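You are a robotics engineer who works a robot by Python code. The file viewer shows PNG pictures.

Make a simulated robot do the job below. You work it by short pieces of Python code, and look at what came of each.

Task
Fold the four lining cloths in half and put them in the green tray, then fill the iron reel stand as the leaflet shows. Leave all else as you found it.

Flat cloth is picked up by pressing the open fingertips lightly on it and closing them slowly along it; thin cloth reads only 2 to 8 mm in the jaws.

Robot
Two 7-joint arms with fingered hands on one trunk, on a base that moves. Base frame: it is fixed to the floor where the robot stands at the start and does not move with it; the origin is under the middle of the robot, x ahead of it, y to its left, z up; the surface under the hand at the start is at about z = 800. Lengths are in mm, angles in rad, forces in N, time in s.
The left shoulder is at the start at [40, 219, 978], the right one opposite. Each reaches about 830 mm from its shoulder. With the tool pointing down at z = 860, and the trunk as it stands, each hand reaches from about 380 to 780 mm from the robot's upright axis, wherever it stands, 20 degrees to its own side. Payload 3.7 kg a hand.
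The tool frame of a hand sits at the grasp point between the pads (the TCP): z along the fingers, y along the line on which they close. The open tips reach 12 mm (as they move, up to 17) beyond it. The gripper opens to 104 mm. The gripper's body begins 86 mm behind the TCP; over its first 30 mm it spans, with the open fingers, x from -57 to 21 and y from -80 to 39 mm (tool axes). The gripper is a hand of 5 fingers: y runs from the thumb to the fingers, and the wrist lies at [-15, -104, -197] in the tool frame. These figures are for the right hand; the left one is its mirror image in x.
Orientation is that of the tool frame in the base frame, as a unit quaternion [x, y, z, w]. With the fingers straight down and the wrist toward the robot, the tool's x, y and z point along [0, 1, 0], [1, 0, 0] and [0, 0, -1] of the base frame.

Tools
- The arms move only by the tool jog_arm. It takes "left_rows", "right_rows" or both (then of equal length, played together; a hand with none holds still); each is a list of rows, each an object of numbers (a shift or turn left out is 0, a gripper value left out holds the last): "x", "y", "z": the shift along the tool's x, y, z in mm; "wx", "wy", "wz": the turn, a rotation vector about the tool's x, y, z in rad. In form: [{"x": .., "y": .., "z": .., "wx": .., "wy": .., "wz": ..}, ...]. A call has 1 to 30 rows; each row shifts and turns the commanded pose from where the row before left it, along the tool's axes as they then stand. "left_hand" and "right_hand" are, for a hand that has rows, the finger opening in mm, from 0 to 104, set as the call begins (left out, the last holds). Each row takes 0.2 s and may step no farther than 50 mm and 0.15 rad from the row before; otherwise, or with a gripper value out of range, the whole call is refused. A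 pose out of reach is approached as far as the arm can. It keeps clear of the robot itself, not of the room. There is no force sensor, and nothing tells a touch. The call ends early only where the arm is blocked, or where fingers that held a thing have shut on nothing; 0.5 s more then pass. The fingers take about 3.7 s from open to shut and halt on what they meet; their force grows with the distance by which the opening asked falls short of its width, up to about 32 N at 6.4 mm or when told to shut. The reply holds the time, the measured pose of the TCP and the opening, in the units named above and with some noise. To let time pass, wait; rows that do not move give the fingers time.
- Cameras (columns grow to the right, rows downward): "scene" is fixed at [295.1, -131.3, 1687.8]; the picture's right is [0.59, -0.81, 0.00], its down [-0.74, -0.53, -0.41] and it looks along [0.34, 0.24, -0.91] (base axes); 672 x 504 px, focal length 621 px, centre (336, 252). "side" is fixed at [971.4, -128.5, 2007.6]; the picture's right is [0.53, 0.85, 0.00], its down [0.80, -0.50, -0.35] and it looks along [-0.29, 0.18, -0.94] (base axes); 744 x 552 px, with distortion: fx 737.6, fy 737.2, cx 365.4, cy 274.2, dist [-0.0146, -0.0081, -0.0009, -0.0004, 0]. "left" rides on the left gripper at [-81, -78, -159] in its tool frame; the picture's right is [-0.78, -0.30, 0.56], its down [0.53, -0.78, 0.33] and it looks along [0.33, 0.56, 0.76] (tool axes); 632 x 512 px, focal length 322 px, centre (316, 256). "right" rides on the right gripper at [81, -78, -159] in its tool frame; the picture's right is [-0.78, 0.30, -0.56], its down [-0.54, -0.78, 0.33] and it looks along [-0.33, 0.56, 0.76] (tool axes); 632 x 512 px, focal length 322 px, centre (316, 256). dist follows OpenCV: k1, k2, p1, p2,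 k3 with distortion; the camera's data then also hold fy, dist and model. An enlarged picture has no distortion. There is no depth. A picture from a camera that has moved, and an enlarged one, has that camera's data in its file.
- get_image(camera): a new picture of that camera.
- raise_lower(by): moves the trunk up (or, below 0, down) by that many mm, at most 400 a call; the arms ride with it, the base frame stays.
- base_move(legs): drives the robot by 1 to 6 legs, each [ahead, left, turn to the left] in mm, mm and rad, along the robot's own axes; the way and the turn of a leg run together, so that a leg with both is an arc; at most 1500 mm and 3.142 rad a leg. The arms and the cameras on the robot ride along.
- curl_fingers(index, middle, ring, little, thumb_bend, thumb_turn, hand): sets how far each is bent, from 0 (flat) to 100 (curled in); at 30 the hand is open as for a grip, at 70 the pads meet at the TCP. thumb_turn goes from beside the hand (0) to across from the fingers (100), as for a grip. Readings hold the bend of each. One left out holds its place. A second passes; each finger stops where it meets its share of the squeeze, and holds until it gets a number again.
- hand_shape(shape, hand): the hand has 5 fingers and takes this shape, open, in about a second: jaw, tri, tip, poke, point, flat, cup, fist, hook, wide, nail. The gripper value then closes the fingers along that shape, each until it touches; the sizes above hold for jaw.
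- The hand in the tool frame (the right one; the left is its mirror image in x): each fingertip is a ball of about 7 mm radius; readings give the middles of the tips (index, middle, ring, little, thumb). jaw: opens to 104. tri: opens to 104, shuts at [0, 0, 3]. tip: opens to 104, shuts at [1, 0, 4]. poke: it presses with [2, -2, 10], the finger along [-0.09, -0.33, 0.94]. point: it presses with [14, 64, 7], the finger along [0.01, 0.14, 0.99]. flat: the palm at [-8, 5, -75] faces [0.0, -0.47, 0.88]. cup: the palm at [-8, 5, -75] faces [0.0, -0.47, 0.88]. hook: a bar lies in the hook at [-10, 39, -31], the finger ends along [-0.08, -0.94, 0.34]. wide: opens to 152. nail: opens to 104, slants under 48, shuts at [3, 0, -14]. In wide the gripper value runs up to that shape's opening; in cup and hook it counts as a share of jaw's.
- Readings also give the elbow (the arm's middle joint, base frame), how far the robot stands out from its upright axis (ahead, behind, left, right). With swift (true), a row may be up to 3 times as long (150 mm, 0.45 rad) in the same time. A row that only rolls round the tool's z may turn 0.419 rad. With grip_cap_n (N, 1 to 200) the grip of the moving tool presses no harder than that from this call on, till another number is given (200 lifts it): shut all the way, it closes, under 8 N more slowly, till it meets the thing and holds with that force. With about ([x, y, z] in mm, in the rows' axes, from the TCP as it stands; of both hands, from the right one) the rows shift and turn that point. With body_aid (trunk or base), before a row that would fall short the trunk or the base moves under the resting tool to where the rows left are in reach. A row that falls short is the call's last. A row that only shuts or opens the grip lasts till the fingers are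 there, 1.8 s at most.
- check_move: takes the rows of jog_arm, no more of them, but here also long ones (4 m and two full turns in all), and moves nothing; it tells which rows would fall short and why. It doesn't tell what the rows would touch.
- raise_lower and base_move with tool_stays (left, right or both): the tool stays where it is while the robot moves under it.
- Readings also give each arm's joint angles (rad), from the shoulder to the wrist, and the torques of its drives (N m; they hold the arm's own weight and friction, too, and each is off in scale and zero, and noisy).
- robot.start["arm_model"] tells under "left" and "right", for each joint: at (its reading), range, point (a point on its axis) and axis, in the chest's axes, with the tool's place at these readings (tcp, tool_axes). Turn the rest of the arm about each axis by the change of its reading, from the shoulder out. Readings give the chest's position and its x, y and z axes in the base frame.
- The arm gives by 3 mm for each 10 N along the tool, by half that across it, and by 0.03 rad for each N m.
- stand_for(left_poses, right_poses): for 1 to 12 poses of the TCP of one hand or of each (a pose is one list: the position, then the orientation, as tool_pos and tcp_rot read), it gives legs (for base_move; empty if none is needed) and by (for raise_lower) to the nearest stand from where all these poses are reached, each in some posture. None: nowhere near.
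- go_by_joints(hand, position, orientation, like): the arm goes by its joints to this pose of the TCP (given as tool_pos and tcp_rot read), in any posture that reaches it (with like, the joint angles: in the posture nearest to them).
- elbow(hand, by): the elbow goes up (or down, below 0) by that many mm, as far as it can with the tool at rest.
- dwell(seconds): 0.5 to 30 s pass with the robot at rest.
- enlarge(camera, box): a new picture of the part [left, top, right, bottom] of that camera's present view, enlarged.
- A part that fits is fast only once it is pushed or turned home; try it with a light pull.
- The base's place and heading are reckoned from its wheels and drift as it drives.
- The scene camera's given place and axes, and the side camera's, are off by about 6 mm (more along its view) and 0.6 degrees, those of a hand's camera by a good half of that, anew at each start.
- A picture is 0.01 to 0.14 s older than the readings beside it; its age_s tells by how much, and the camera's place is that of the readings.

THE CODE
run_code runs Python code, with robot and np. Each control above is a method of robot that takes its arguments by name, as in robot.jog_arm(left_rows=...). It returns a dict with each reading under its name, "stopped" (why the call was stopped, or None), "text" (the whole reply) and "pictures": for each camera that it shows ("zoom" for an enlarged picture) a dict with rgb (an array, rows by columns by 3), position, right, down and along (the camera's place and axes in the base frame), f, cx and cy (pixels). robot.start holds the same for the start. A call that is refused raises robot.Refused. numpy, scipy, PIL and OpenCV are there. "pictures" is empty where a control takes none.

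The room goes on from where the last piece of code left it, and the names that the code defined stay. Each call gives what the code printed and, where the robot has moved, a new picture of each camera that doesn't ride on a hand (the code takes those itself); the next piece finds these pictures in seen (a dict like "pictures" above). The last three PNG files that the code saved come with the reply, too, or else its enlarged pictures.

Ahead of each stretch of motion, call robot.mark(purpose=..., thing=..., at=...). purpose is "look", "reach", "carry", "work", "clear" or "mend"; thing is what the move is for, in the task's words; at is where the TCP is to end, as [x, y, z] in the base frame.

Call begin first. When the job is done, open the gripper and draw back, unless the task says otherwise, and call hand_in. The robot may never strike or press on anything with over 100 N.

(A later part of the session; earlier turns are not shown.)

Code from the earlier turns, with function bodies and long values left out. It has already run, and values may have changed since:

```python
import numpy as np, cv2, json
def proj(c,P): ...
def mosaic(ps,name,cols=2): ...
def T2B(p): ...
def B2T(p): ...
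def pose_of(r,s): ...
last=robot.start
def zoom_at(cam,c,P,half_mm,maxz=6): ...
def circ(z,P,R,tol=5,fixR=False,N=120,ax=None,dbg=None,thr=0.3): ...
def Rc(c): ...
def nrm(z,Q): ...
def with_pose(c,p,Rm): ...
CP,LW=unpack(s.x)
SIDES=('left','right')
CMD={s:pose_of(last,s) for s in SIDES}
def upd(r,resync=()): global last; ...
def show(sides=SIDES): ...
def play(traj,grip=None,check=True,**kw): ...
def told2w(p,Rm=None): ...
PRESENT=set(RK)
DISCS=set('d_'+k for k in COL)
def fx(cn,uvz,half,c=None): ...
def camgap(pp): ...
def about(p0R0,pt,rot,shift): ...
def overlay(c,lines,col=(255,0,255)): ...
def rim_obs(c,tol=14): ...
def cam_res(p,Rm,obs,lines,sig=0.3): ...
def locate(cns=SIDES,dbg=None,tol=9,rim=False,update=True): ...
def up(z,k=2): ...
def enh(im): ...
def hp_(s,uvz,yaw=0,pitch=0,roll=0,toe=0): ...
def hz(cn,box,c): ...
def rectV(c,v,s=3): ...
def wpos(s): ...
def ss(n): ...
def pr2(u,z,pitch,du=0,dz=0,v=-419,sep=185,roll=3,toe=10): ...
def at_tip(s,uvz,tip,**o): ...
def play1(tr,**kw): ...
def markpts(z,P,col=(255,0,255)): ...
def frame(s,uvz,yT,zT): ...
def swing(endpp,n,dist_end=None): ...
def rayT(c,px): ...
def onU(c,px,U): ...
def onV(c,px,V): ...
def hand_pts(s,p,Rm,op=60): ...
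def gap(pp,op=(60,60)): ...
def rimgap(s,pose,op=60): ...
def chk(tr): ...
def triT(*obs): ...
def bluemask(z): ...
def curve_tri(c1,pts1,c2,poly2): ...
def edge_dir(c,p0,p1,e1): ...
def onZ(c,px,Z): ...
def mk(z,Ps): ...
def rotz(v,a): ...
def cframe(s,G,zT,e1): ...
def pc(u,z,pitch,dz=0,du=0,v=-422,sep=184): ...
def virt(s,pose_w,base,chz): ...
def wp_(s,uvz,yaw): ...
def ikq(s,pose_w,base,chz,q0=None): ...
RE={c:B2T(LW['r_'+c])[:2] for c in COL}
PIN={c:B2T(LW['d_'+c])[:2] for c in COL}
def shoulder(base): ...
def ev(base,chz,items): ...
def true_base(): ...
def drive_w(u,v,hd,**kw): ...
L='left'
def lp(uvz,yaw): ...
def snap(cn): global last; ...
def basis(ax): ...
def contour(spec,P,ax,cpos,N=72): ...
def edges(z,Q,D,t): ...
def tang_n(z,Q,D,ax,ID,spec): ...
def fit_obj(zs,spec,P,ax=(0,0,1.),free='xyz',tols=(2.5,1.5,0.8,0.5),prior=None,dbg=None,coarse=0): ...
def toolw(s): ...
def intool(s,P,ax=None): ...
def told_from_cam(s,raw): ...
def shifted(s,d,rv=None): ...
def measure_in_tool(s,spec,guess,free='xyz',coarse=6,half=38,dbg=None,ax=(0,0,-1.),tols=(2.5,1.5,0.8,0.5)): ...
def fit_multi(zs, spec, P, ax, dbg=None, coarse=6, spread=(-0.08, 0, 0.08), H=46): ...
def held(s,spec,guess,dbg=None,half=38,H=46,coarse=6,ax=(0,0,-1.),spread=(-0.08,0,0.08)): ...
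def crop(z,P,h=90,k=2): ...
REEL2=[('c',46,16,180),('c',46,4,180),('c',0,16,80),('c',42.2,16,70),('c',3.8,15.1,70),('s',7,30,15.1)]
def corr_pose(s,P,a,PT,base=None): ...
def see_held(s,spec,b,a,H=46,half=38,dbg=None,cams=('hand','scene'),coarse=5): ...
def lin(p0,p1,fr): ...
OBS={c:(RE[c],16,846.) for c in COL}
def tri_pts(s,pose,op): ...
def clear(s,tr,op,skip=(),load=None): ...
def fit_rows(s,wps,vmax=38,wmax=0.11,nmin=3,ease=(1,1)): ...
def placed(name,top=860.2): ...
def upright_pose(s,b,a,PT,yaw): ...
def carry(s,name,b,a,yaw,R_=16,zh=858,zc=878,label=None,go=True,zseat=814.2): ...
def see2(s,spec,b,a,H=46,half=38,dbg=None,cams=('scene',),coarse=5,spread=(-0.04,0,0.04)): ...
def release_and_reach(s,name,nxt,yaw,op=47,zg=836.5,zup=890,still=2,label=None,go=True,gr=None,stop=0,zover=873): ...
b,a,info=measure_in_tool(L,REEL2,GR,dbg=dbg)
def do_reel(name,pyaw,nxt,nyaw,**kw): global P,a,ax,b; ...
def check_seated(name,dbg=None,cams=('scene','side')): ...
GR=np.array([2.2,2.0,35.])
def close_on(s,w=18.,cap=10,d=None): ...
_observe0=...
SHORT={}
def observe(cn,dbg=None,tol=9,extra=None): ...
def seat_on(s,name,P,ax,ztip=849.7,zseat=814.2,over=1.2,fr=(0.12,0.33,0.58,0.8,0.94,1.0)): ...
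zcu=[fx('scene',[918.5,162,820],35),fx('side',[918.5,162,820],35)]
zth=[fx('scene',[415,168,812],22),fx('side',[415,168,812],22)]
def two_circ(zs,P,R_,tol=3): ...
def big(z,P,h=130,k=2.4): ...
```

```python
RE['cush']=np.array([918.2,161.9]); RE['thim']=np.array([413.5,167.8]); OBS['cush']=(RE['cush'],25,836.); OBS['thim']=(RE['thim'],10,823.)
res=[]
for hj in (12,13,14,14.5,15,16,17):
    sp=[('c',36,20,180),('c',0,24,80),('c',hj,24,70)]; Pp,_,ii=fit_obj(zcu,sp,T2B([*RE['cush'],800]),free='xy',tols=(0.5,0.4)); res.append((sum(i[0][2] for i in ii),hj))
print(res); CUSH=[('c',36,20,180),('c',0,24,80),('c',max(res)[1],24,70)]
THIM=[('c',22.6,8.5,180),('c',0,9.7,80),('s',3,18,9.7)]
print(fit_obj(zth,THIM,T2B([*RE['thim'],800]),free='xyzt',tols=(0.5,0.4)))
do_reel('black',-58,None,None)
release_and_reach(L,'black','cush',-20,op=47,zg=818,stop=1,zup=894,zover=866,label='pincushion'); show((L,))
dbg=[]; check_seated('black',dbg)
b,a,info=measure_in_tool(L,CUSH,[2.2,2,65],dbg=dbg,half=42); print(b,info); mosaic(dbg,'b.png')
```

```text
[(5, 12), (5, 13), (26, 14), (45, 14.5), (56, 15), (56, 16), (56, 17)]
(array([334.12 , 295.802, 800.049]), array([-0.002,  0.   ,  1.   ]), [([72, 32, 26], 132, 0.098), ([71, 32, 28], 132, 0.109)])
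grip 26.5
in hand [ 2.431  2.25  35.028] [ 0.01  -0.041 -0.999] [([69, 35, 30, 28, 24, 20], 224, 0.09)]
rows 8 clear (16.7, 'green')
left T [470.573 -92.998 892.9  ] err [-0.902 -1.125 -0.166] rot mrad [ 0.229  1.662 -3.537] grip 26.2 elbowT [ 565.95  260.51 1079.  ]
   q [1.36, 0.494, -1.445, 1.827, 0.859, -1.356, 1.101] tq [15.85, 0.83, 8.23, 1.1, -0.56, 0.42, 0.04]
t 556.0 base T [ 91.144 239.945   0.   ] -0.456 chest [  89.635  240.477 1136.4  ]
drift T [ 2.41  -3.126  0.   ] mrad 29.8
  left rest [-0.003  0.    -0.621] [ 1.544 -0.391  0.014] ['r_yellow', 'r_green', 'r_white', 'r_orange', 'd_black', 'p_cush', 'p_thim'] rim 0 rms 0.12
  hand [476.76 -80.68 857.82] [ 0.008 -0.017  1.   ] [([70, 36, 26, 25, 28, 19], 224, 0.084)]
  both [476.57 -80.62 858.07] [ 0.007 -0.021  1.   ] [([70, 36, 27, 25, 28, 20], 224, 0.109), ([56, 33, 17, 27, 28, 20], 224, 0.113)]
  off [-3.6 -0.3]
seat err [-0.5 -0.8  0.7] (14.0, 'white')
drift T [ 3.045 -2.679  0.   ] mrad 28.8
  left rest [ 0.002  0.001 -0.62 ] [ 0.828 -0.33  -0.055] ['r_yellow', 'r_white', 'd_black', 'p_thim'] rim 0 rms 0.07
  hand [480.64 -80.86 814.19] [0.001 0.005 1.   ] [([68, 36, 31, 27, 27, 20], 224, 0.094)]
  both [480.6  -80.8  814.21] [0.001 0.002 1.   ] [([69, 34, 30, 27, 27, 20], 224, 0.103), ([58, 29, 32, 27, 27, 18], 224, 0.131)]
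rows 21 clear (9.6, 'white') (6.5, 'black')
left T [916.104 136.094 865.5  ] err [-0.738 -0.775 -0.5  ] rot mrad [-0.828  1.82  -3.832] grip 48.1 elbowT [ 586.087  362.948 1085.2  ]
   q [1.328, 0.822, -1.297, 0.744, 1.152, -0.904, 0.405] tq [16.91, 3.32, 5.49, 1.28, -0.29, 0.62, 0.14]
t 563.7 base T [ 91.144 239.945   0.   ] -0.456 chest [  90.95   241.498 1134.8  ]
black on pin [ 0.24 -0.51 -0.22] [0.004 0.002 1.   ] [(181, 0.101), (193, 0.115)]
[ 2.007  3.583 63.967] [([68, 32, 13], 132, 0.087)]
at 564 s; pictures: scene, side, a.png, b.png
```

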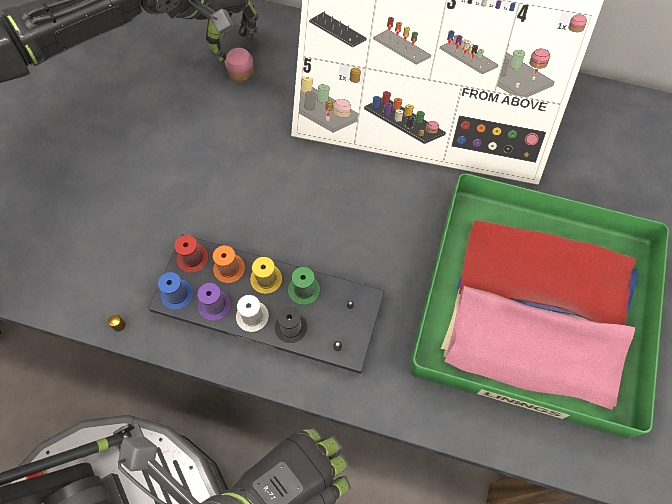

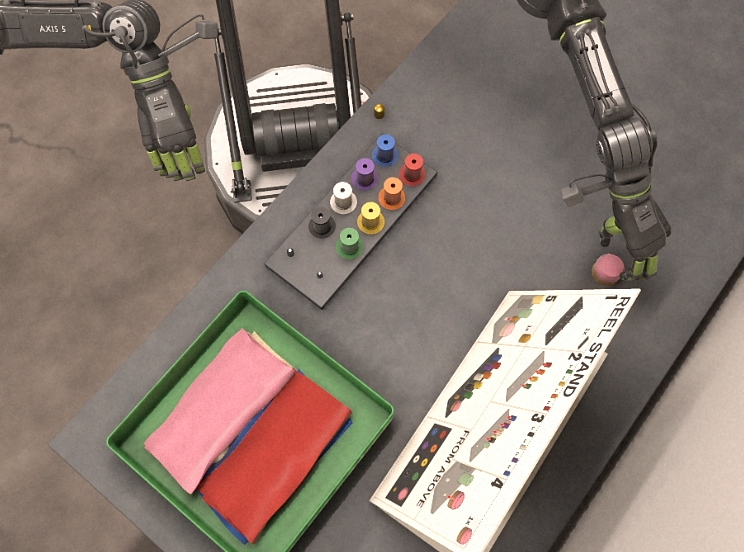

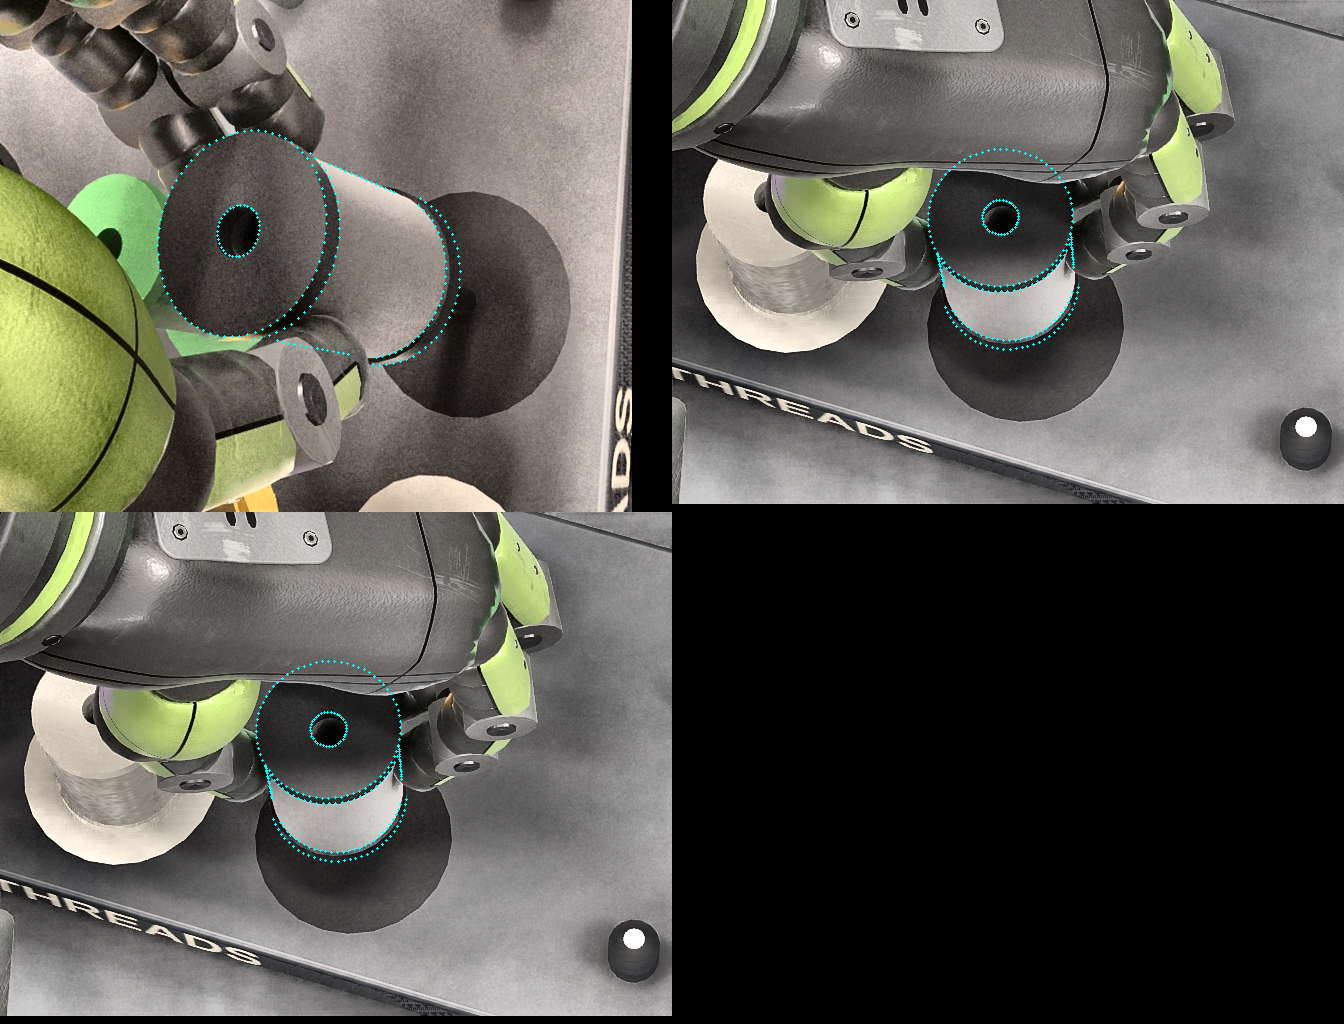

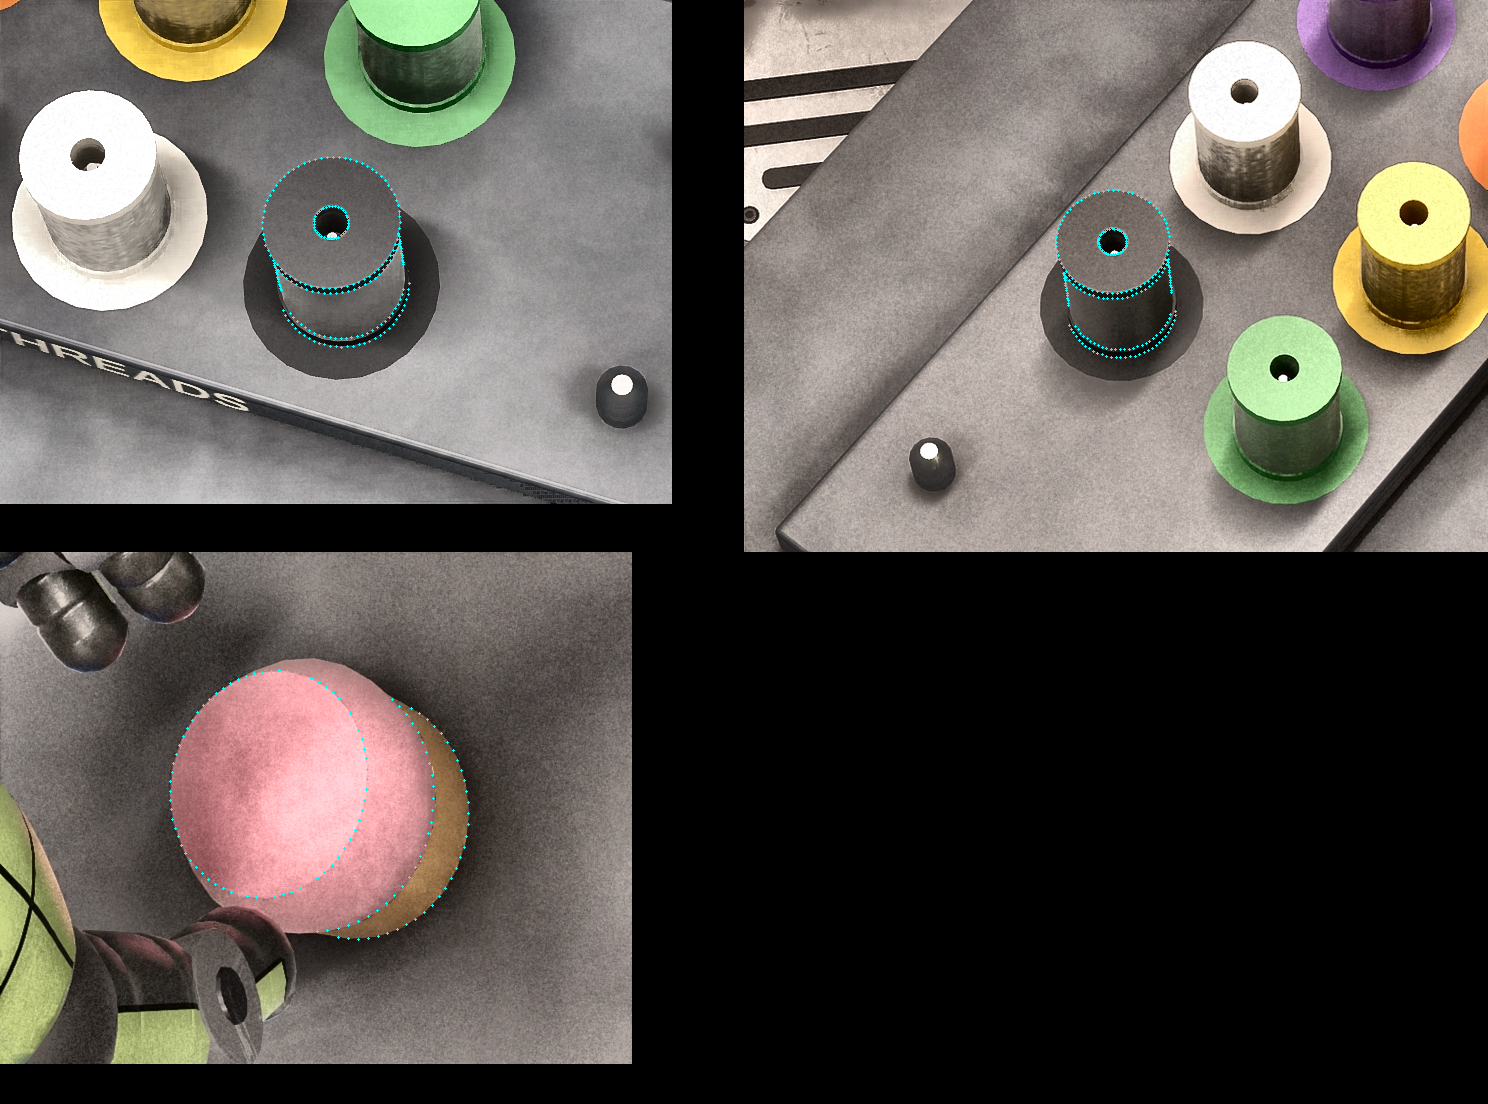

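```python
res=[]
for hj in (14.5,15,15.5,16,16.5,17):
    b_,a_,ii=measure_in_tool(L,[('c',36,20,180),('c',0,24,80),('c',hj,24,70)],b,half=42,coarse=0,tols=(0.8,0.5,0.4)); res.append((round(sum(ii[0][0])*(1-2*ii[0][2]),1),hj))
print(res); CUSH=[('c',36,20,180),('c',0,24,80),('c',max(res)[1],24,70)]
b,a,info=measure_in_tool(L,CUSH,b,half=42,coarse=0); print(b,info)
GC=np.array([2.2,1.8,17.5]); tgt=shifted(L,b-GC)
robot.mark(purpose='reach',thing='pincushion',at=[float(x) for x in tgt[0]])
r=play1({L:lin(CMD[L],tgt,[0.05,0.17,0.36,0.6,0.82,0.95,1.0])},left_hand=66.)
b,a,info=measure_in_tool(L,CUSH,GC,half=42); print(b,info)
close_on(L,w=34.,cap=10,d=b-GC); assert 38<last['left_grip_width']<52
dbg=[]; b,a,info=held(L,CUSH,GC,dbg,half=42,H=36); print(b,a,info); mosaic(dbg,'a.png',1)
tr=carry(L,'cush',b,a,-52,R_=25,zh=835,zc=880,go=False)
print([B2T(told2w(p[0])).round().tolist() for p in tr])
print('right gap',min(gap({L:p,'right':CMD['right']},(50,27)) for p in tr))
print('min V beyond U=800',min((A[:,1]-ra)[A[:,0]+ra>800].min() for A,ra in [hand_pts(L,*p,50) for p in tr] if (A[:,0]+ra>800).any()))
```

```text
[(91.4, 14.5), (98.0, 15), (105.3, 15.5), (108.1, 16), (102.4, 16.5), (97.0, 17)]
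[ 2.059  3.638 64.089] [([69, 32, 25], 132, 0.083)]
[ 1.969  1.964 18.023] [([63, 32, 26], 132, 0.079)]
grip 40.7
[ 1.907  2.057 17.704] [ 0.005 -0.001 -1.   ] [([68, 30, 25], 132, 0.089)]
rows 25 clear (22.0, 'green')
[[917.0, 160.0, 823.0], [917.0, 159.0, 832.0], [916.0, 158.0, 847.0], [912.0, 155.0, 866.0], [900.0, 145.0, 887.0], [885.0, 133.0, 891.0], [867.0, 118.0, 894.0], [845.0, 101.0, 896.0], [822.0, 82.0, 897.0], [797.0, 62.0, 898.0], [772.0, 41.0, 899.0], [747.0, 21.0, 899.0], [723.0, 1.0, 900.0], [700.0, -18.0, 900.0], [675.0, -39.0, 900.0], [648.0, -61.0, 899.0], [621.0, -83.0, 898.0], [595.0, -104.0, 897.0], [573.0, -122.0, 896.0], [556.0, -136.0, 894.0], [545.0, -145.0, 892.0], [540.0, -150.0, 884.0], [536.0, -152.0, 867.0], [535.0, -154.0, 856.0], [534.0, -154.0, 853.0]]
right gap 59.549536677962976
min V beyond U=800 -6.3821361347596985
at 567 s; pictures: scene, side, a.png
```

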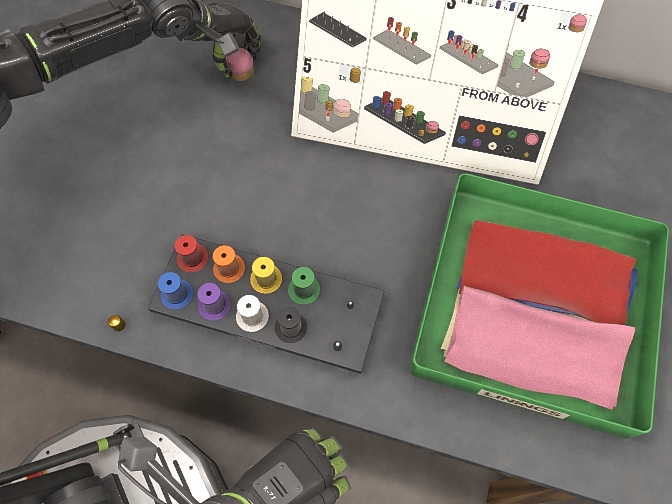

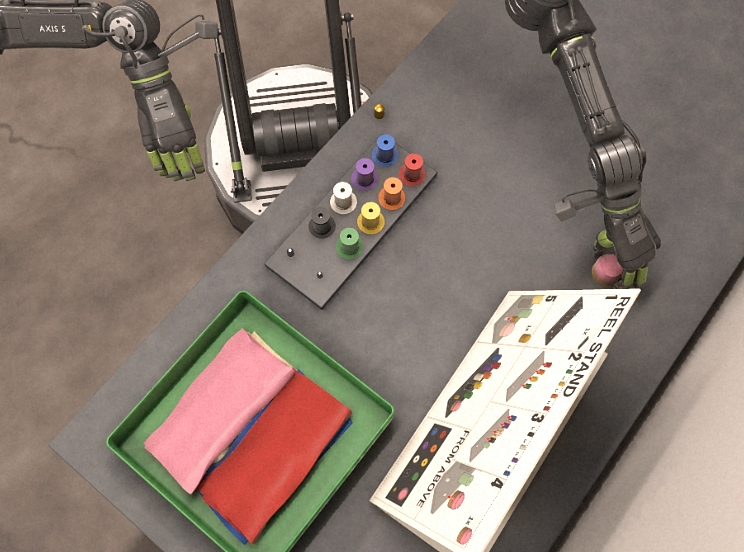

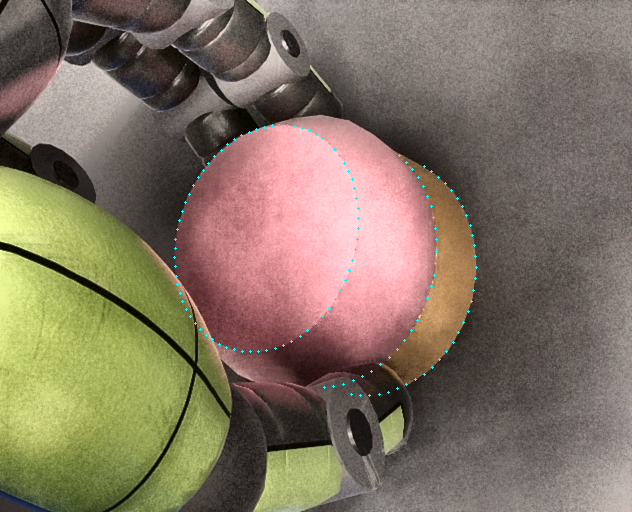

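```python
def leaf_gap(s,pose,op):
    A,ra=hand_pts(s,*pose,op); p0=np.array([806,35,800.]); d=np.array([151,0,256.]); t=np.clip((A-p0)@d/(d@d),0,1); Q=p0+t[:,None]*d; Q[:,1]=np.clip(A[:,1],-390,38)
    return (np.linalg.norm(A-Q,axis=1)-ra).min()
w0=wpos(L); fin=upright_pose(L,b,a,[*PIN['cush'],835],-52)
wps=[lp([w0[0]-3,w0[1],845],-20),lp([875,152,878],-22),lp([770,85,896],-30),lp([630,-70,898],-44),lp([545,-146,884],-51),fin]
tr=fit_rows(L,wps,vmax=36); print(len(tr),min(leaf_gap(L,p,50) for p in tr),clear(L,tr,50,skip=('cush','pin_cush'),load=(b,25)))
robot.mark(purpose='carry',thing='pincushion',at=[float(x) for x in fin[0]-[0,0,21]])
r=play({L:tr}); show((L,))
dbg=[]; P,ax,dv=see2(L,CUSH,b,a,H=36,half=42,dbg=dbg); print('off',B2T(P)[:2]-PIN['cush']); mosaic(dbg,'a.png')
```

```text
22 49.801770307074975 (18.5, 'green')
left T [ 525.391 -166.638  851.9  ] err [-1.265 -0.167 -0.797] rot mrad [-1.457 -0.251 -1.669] grip 41.4 elbowT [ 540.613  213.354 1062.9  ]
   q [1.323, 0.323, -1.478, 1.407, 0.784, -1.183, 1.047] tq [17.69, 0.35, 7.9, 1.6, -0.59, 0.42, 0.13]
t 572.4 base T [ 91.144 239.945   0.   ] -0.456 chest [  89.791  240.316 1135.7  ]
drift T [ 2.722 -3.019  0.   ] mrad 29.3
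  left rest [-0.001 -0.001 -0.283] [-0.086  0.166  0.029] ['r_green', 'p_thim'] rim 0 rms 0.01
  hand [ 534.71 -153.88  836.55] [-0.017 -0.027  0.999] [([69, 28, 25], 132, 0.106)]
  both [ 534.59 -153.71  836.82] [-0.02  -0.029  0.999] [([64, 29, 25], 132, 0.104), ([43, 30, 27], 132, 0.121)]
off [-2.506  0.587]
at 572 s; pictures: scene, side, a.png
```

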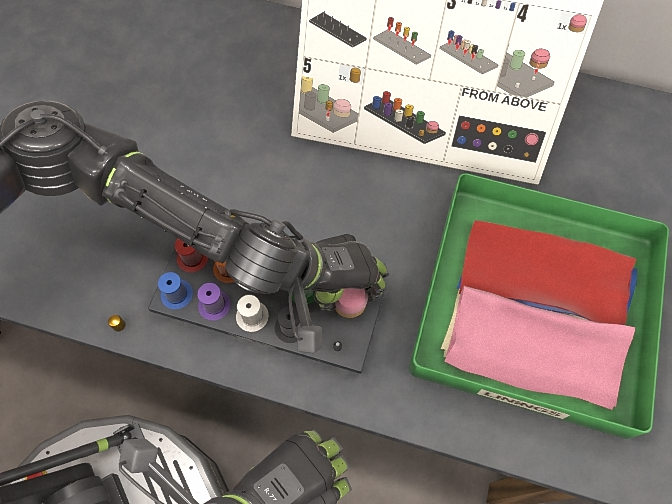

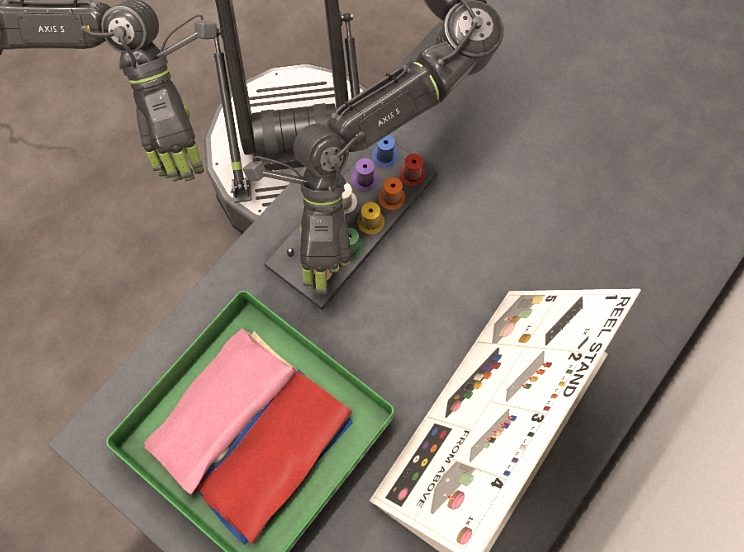

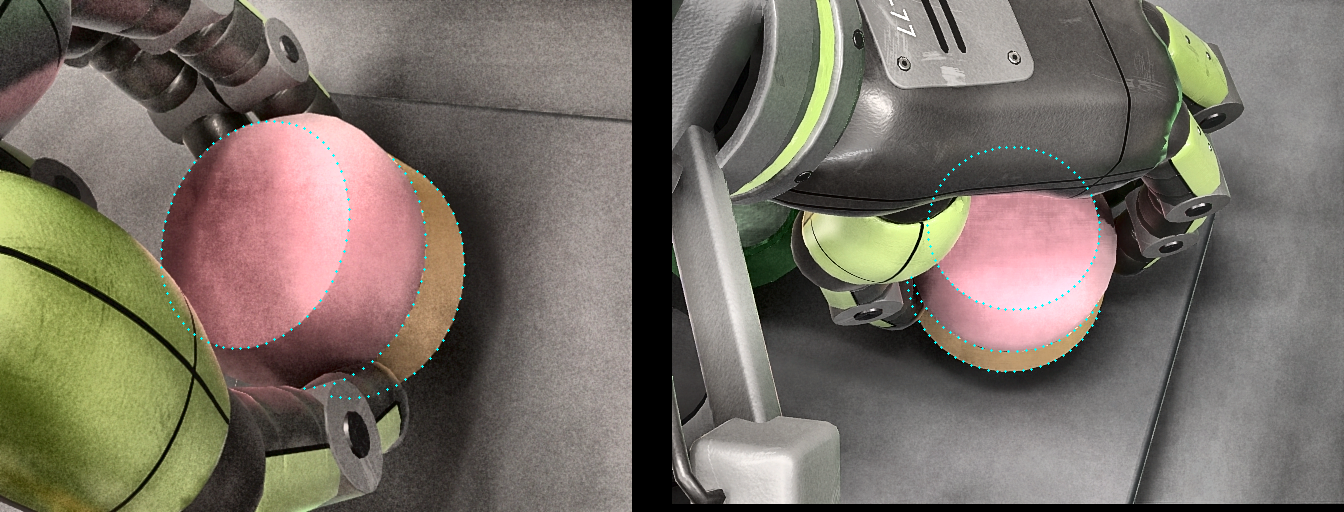

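```python
b,a,info=held(L,CUSH,b,half=42,H=36); print(b,a,info)
e=seat_on(L,'cush',P,ax,ztip=827.3,zseat=814.0,over=1.5,fr=(0.2,0.5,0.8,1.0))
dbg=[]; P,ax,dv=see2(L,CUSH,b,a,H=36,half=42,dbg=dbg); print('off',B2T(P)[:2]-PIN['cush']); mosaic(dbg,'a.png')
```

```text
[ 2.617  2.081 14.551] [-0.023  0.011 -1.   ] [([66, 27, 23], 132, 0.095)]
seat err [-1.2 -0.8  0.7] (25.9, 'green')
drift T [ 2.797 -2.654  0.   ] mrad 29.1
  left rest [0.    0.001 0.069] [ 0.023 -0.039 -0.013] ['r_green', 'p_thim'] rim 0 rms 0.0
  hand [ 536.83 -155.08  813.97] [0.001 0.007 1.   ] [([68, 26, 26], 132, 0.106)]
  both [ 536.64 -154.79  814.38] [-0.001  0.002  1.   ] [([65, 28, 24], 132, 0.106), ([43, 31, 28], 132, 0.113)]
off [-0.456 -0.488]
at 574 s; pictures: scene, side, a.png
```

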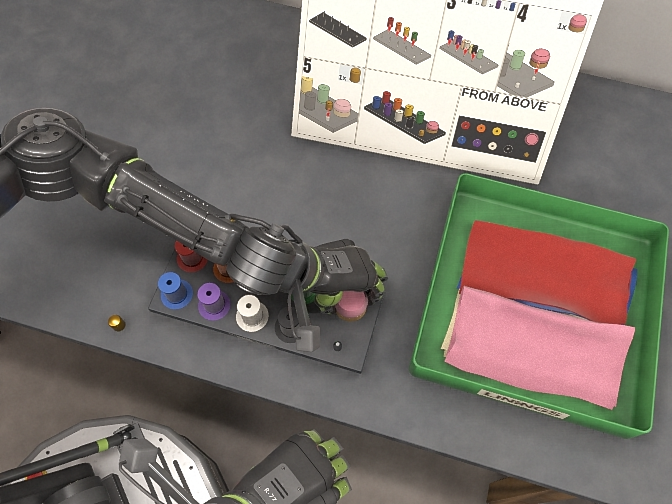

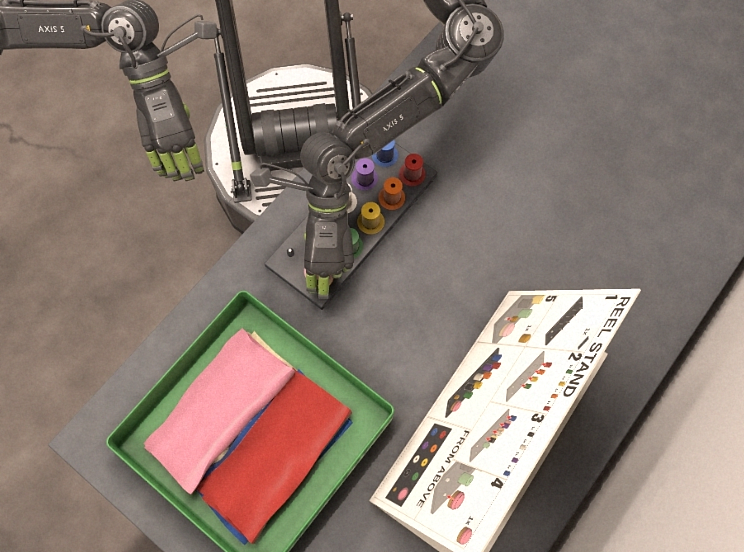

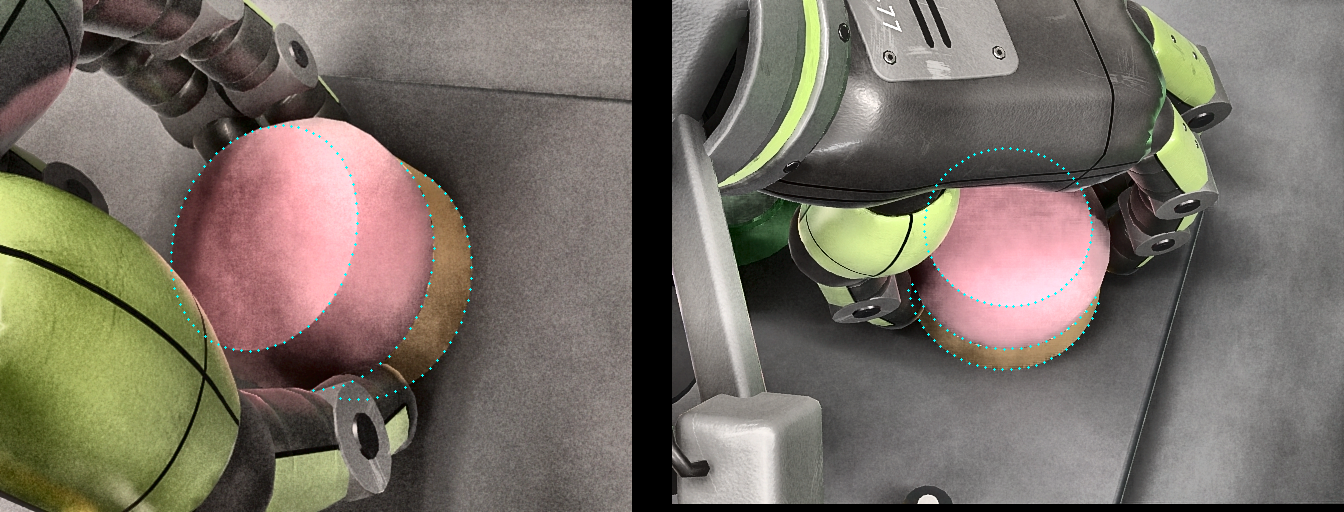

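```python
p0=CMD[L]; robot.mark(purpose='work',thing='pincushion',at=[float(x) for x in p0[0]])
tr=[(p0[0]+[0,0,dz],p0[1]) for dz in (-2,-5,-5,0,4,5)]
r=play1({L:tr},left_hand=34.,grip_cap_n=22); show((L,))
dbg=[]; P,ax,dv=see2(L,CUSH,b,a,H=36,half=42,dbg=dbg); print('off',B2T(P)[:2]-PIN['cush']); mosaic(dbg,'a.png')
```

```text
left T [ 528.07  -167.159  832.1  ] err [-0.638 -0.38  -1.3  ] rot mrad [ 0.004 -2.42   0.124] grip 38.4 elbowT [ 540.973  219.484 1053.9  ]
   q [1.292, 0.337, -1.497, 1.391, 0.763, -1.11, 1.068] tq [18.63, 0.51, 8.0, 1.65, -0.57, 0.43, 0.15]
t 575.0 base T [ 91.144 239.945   0.   ] -0.456 chest [  89.602  240.383 1136.4  ]
drift T [ 3.049 -2.82   0.   ] mrad 29.0
  left rest [ 0.001 -0.    -0.459] [-0.105  0.245 -0.001] ['r_green', 'p_thim'] rim 0 rms 0.02
  hand [ 537.69 -154.39  817.25] [0.017 0.016 1.   ] [([64, 29, 28], 132, 0.098)]
  both [ 537.61 -154.26  817.5 ] [0.014 0.014 1.   ] [([61, 27, 26], 132, 0.1), ([43, 30, 28], 132, 0.103)]
off [0.506 0.044]
at 575 s; pictures: scene, side, a.png
```

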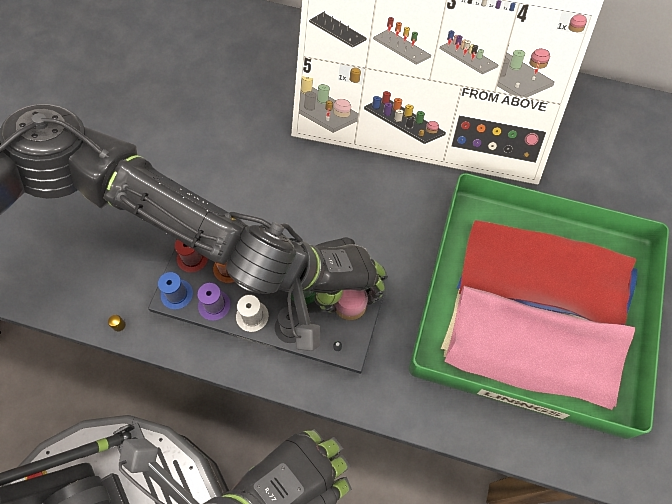

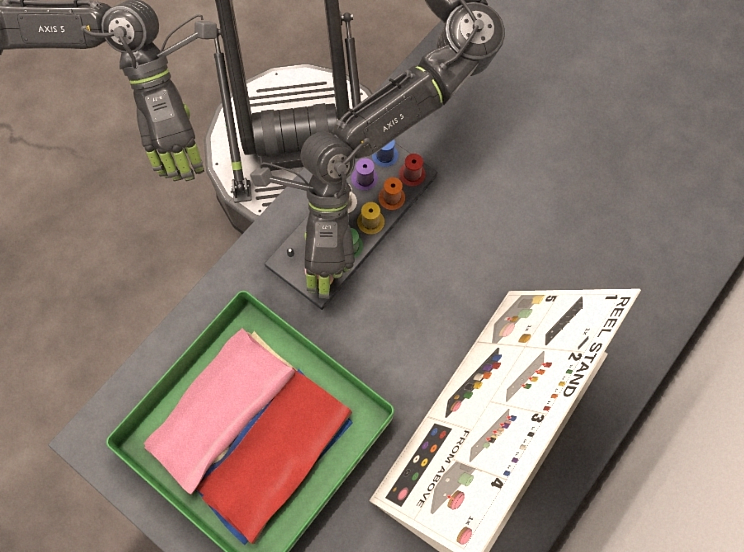

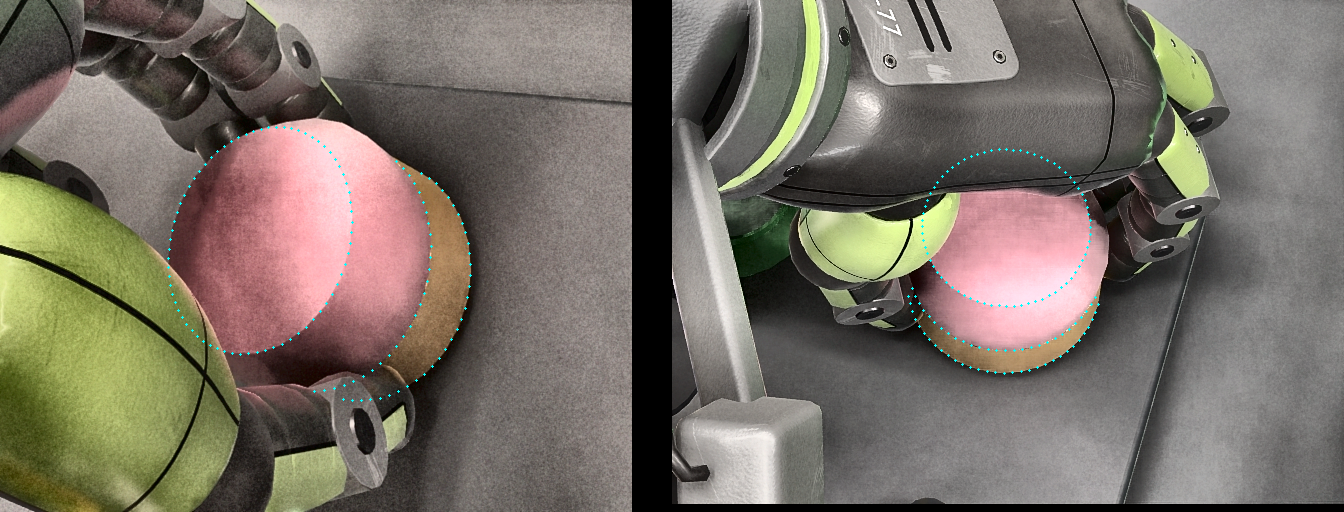

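```python
robot.mark(purpose='carry',thing='pincushion',at=[float(x) for x in CMD[L][0]-[0,0,5]])
r=play({L:[(CMD[L][0]-[0,0,5],CMD[L][1])]}); show((L,))
OBS['cush']=(PIN['cush'],25,850.); SHORT.pop('cush')
tb=true_base(); step=120.; dM=-step*np.array([np.cos(np.radians(tb[2])),np.sin(np.radians(tb[2]))]); print(tb,dM)
w0=wpos(L); e=RE['thim']-dM
wps=[(CMD[L][0]+[0,0,38],CMD[L][1]),lp([w0[0]-3,w0[1]+22,890],-53),lp([(w0[0]+e[0])/2,(w0[1]+e[1])/2,897],-55),lp([e[0],e[1],892],-58)]
tr=[CMD[L]]*3+fit_rows(L,wps,vmax=36); print(len(tr),clear(L,tr,63,skip=('cush','pin_cush')),clear(L,tr,63),chk({L:tr})[:200])
robot.mark(purpose='reach',thing='thimble',at=[float(x) for x in T2B([*RE['thim'],816.5])])
r=play1({L:tr},left_hand=63.); show((L,))
r=upd(robot.base_move(legs=[[-step,0.,0.]]),SIDES); show(); 
cs=locate(cns=(L,),tol=9); print(true_base(),wpos(L))
dbg=[]; Pc,axc,info=fit_obj([fx(cn,[*PIN['cush'],832],40) for cn in ('scene','side')],CUSH,T2B([*PIN['cush'],814]),free='xyzt',coarse=2,dbg=dbg); print('cushion',B2T(Pc)-[*PIN['cush'],814],axc,info)
pw,Rw=told2w(*CMD[L]); g=Rw.T@(T2B([*RE['thim'],800])-pw); b,a,info=measure_in_tool(L,THIM,g,free='xy',half=25,dbg=dbg,coarse=4); print(g,b,info)
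mosaic(dbg+[enh(cs[L]['rgb'])],'a.png')
```

```text
left T [ 527.848 -167.187  828.7  ] err [-0.86  -0.407  0.3  ] rot mrad [-2.001 -2.729 -1.623] grip 38.4 elbowT [ 539.809  219.789 1052.2  ]
   q [1.285, 0.337, -1.497, 1.389, 0.756, -1.103, 1.07] tq [16.6, 0.35, 7.13, 1.08, -0.31, 0.17, 0.06]
t 575.6 base T [ 91.144 239.945   0.   ] -0.456 chest [  89.474  240.322 1136.5  ]
[ 87.192 239.668 -43.902] [-86.464  83.211]
14 (18.9, 'orange') (5.9, 'cush') every row is in reach
left 
left T [498.75   73.091 889.4  ] err [-0.492  0.138 -1.1  ] rot mrad [ 2.181 -1.801  4.882] grip 62.8 elbowT [ 579.81   438.015 1092.   ]
   q [1.299, 1.063, -1.464, 2.346, 0.81, -1.255, 1.124] tq [11.26, 1.07, 7.33, 0.6, -0.57, 0.32, 0.09]
t 580.0 base T [ 91.144 239.945   0.   ] -0.456 chest [  89.718  241.614 1135.8  ]
left T [415.614 155.133 889.9  ] err [0. 0. 0.] rot mrad [0. 0. 0.] grip 62.8 elbowT [ 497.312  520.362 1092.   ]
   q [1.299, 1.059, -1.463, 2.34, 0.812, -1.255, 1.122] tq [11.25, 1.3, 6.6, 1.0, -0.54, 0.39, 0.04]
right T [197.882 -82.026 952.2  ] err [0. 0. 0.] rot mrad [0. 0. 0.] grip 26.7 elbowT [-172.3   -169.418 1120.   ]
   q [1.471, 0.995, -1.449, 2.363, 0.871, -1.339, 1.251] tq [10.96, -1.29, 5.35, 0.86, -0.65, 0.42, 0.05]
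t 581.9 base T [  6.538 324.733   0.   ] -0.457 chest [   6.46   325.715 1135.7  ]
drift T [ 2.901 -1.808  0.   ] mrad 29.7
  left rest [-0.     0.003 -0.579] [ 2.281 -2.047  0.031] ['r_yellow', 'r_green', 'r_purple', 'r_black', 'r_white', 'r_orange'] rim 0 rms 0.1
[ -0.2   322.976 -43.921] [413.729 165.59  891.4  ]
cushion [0.36  0.454 0.195] [ 0. -0.  1.] [([68, 32, 28], 132, 0.074), ([52, 32, 26], 132, 0.096)]
[ 0.744 -1.905 89.904] [ 1.635 -0.462 89.907] [([72, 10, 24], 132, 0.12)]
at 582 s; pictures: scene, side, a.png
```

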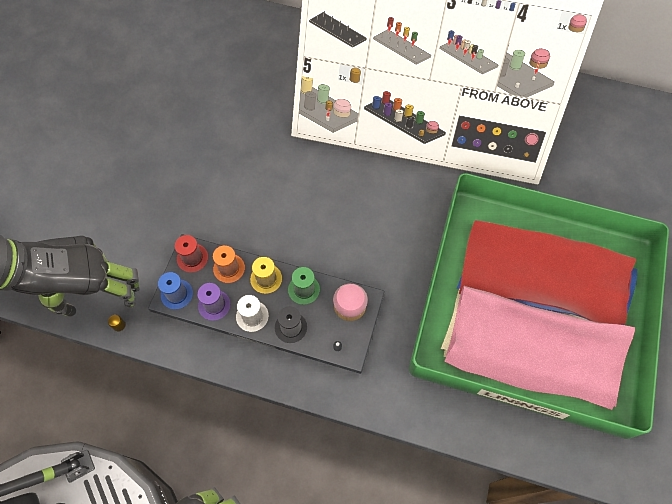

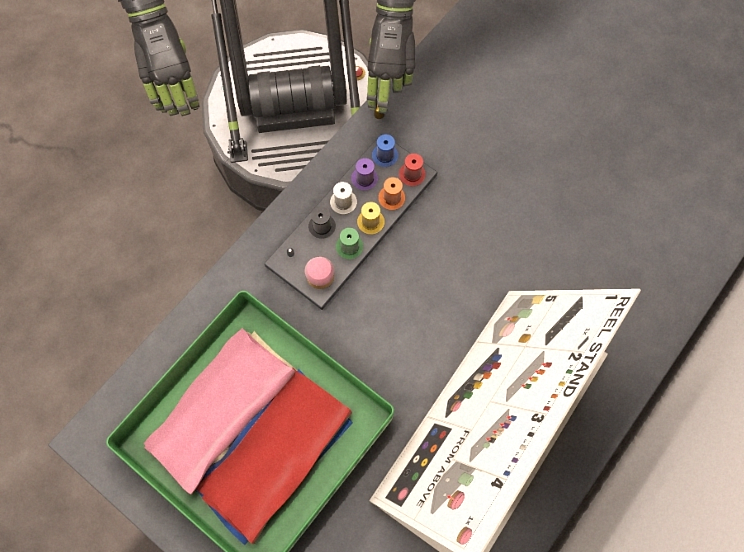

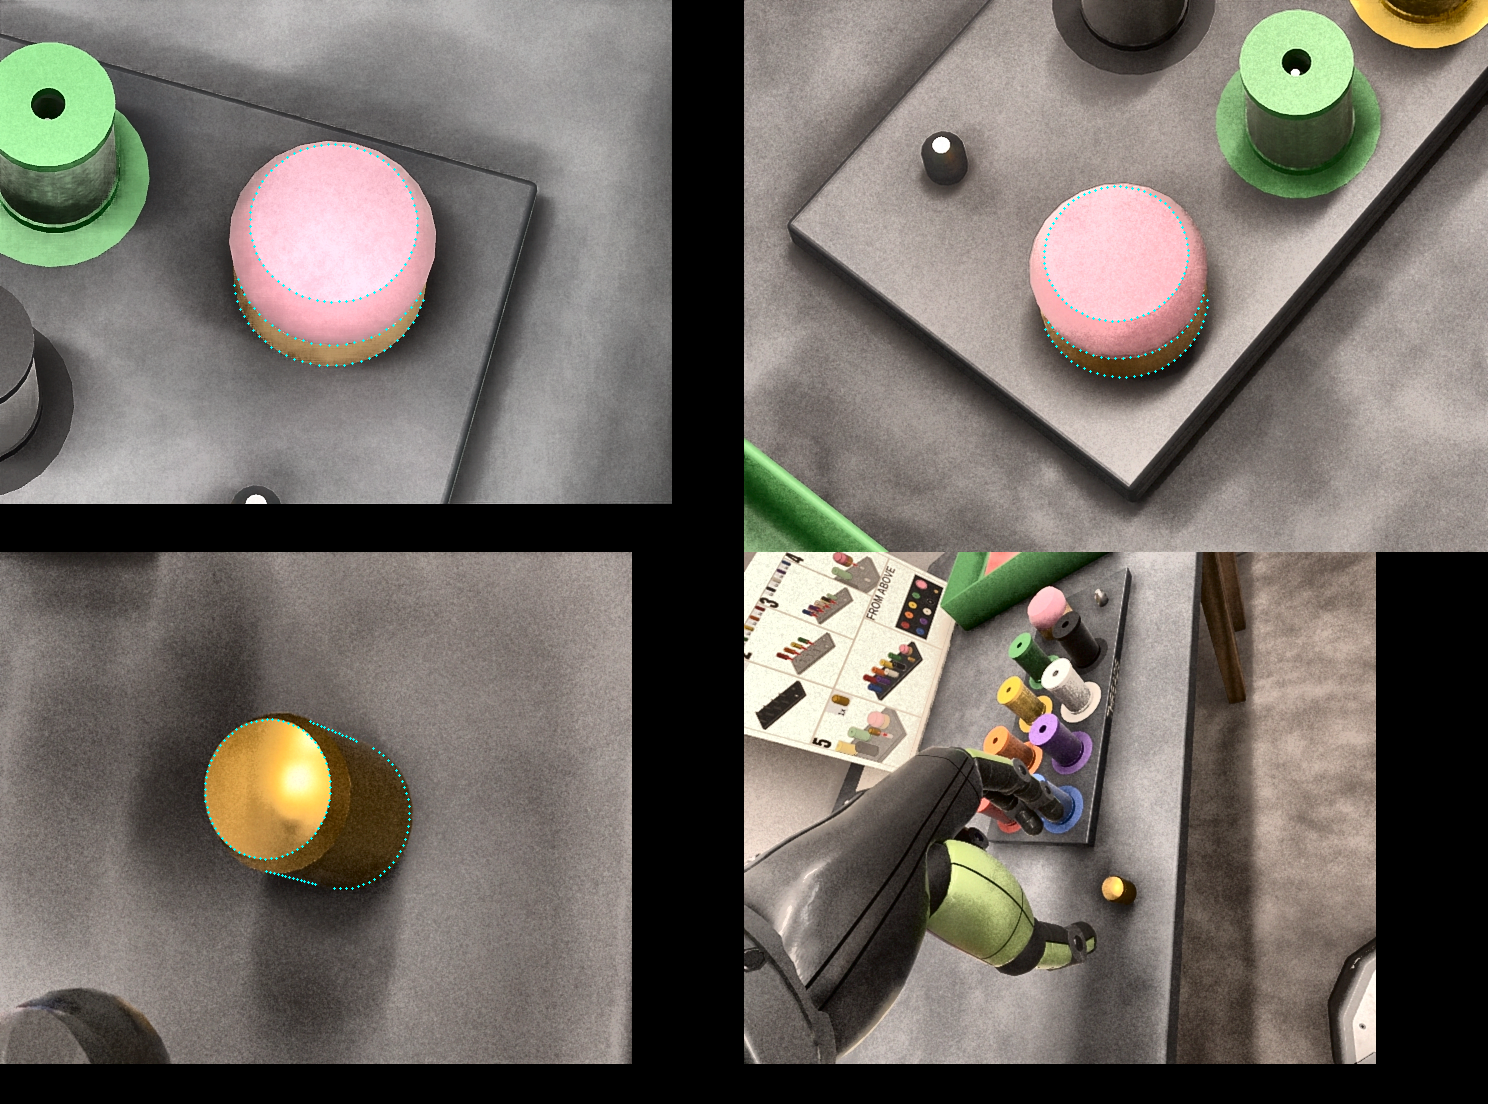

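```python
GT=np.array([2.2,2.4,17.]); b,a,info=measure_in_tool(L,THIM,b,free='xyz',half=25,coarse=0); print(b,info)
b=np.array([1.3,-0.8,89.3]) if abs(b[2]-89.3)>1.5 else b
tgt=shifted(L,b-GT); tr=fit_rows(L,[tgt],vmax=18,nmin=7); print(clear(L,tr[:3],55,skip=('thim',)),clear(L,tr,36,skip=('thim',)),B2T(told2w(tgt[0])))
r=play1({L:tr},left_hand=33.); show((L,))
dbg=[]; b,a,info=measure_in_tool(L,THIM,GT,free='xyz',half=25,dbg=dbg,coarse=4); print(b,info); assert sum(info[0][0])>85 and np.linalg.norm((b-GT)[:2])<4
close_on(L,w=4.,cap=8,d=b-GT)
b,a,info=held(L,THIM,GT,dbg,half=25,H=22.6,coarse=4); print(b,a,info,last['left_fingertips'])
mosaic(dbg+[enh(fx('scene',[*RE['thim'],815],30)['rgb'])],'a.png')
```

```text
[ 0.451 -1.573 86.555] [([72, 32, 24], 132, 0.094)]
(26.7, 'blue') (25.2, 'blue') [411.388 167.982 817.601]
left T [412.768 156.986 817.1  ] err [-0.578 -0.607 -0.501] rot mrad [-0.382  3.983 -1.809] grip 34.0 elbowT [ 490.006  520.395 1058.   ]
   q [1.115, 1.035, -1.536, 2.274, 0.567, -1.147, 1.18] tq [10.82, 2.83, 6.79, 2.66, -0.68, 0.27, 0.12]
t 583.5 base T [  6.538 324.733   0.   ] -0.457 chest [   6.676  325.426 1135.7  ]
[ 1.798  0.78  13.284] [([71, 31, 17], 132, 0.092)]
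grip 17.5
[ 2.244  2.309 13.77 ] [ 0.017  0.001 -1.   ] [([69, 28, 24], 132, 0.086)] [[-9.1, 15.1, 4.4], [9.1, 15.1, 3.4], [25.1, -6.7, -54.5], [37.1, -8.1, -62.8], [-0.8, -15.7, 2.8]]
at 584 s; pictures: scene, side, a.png
```

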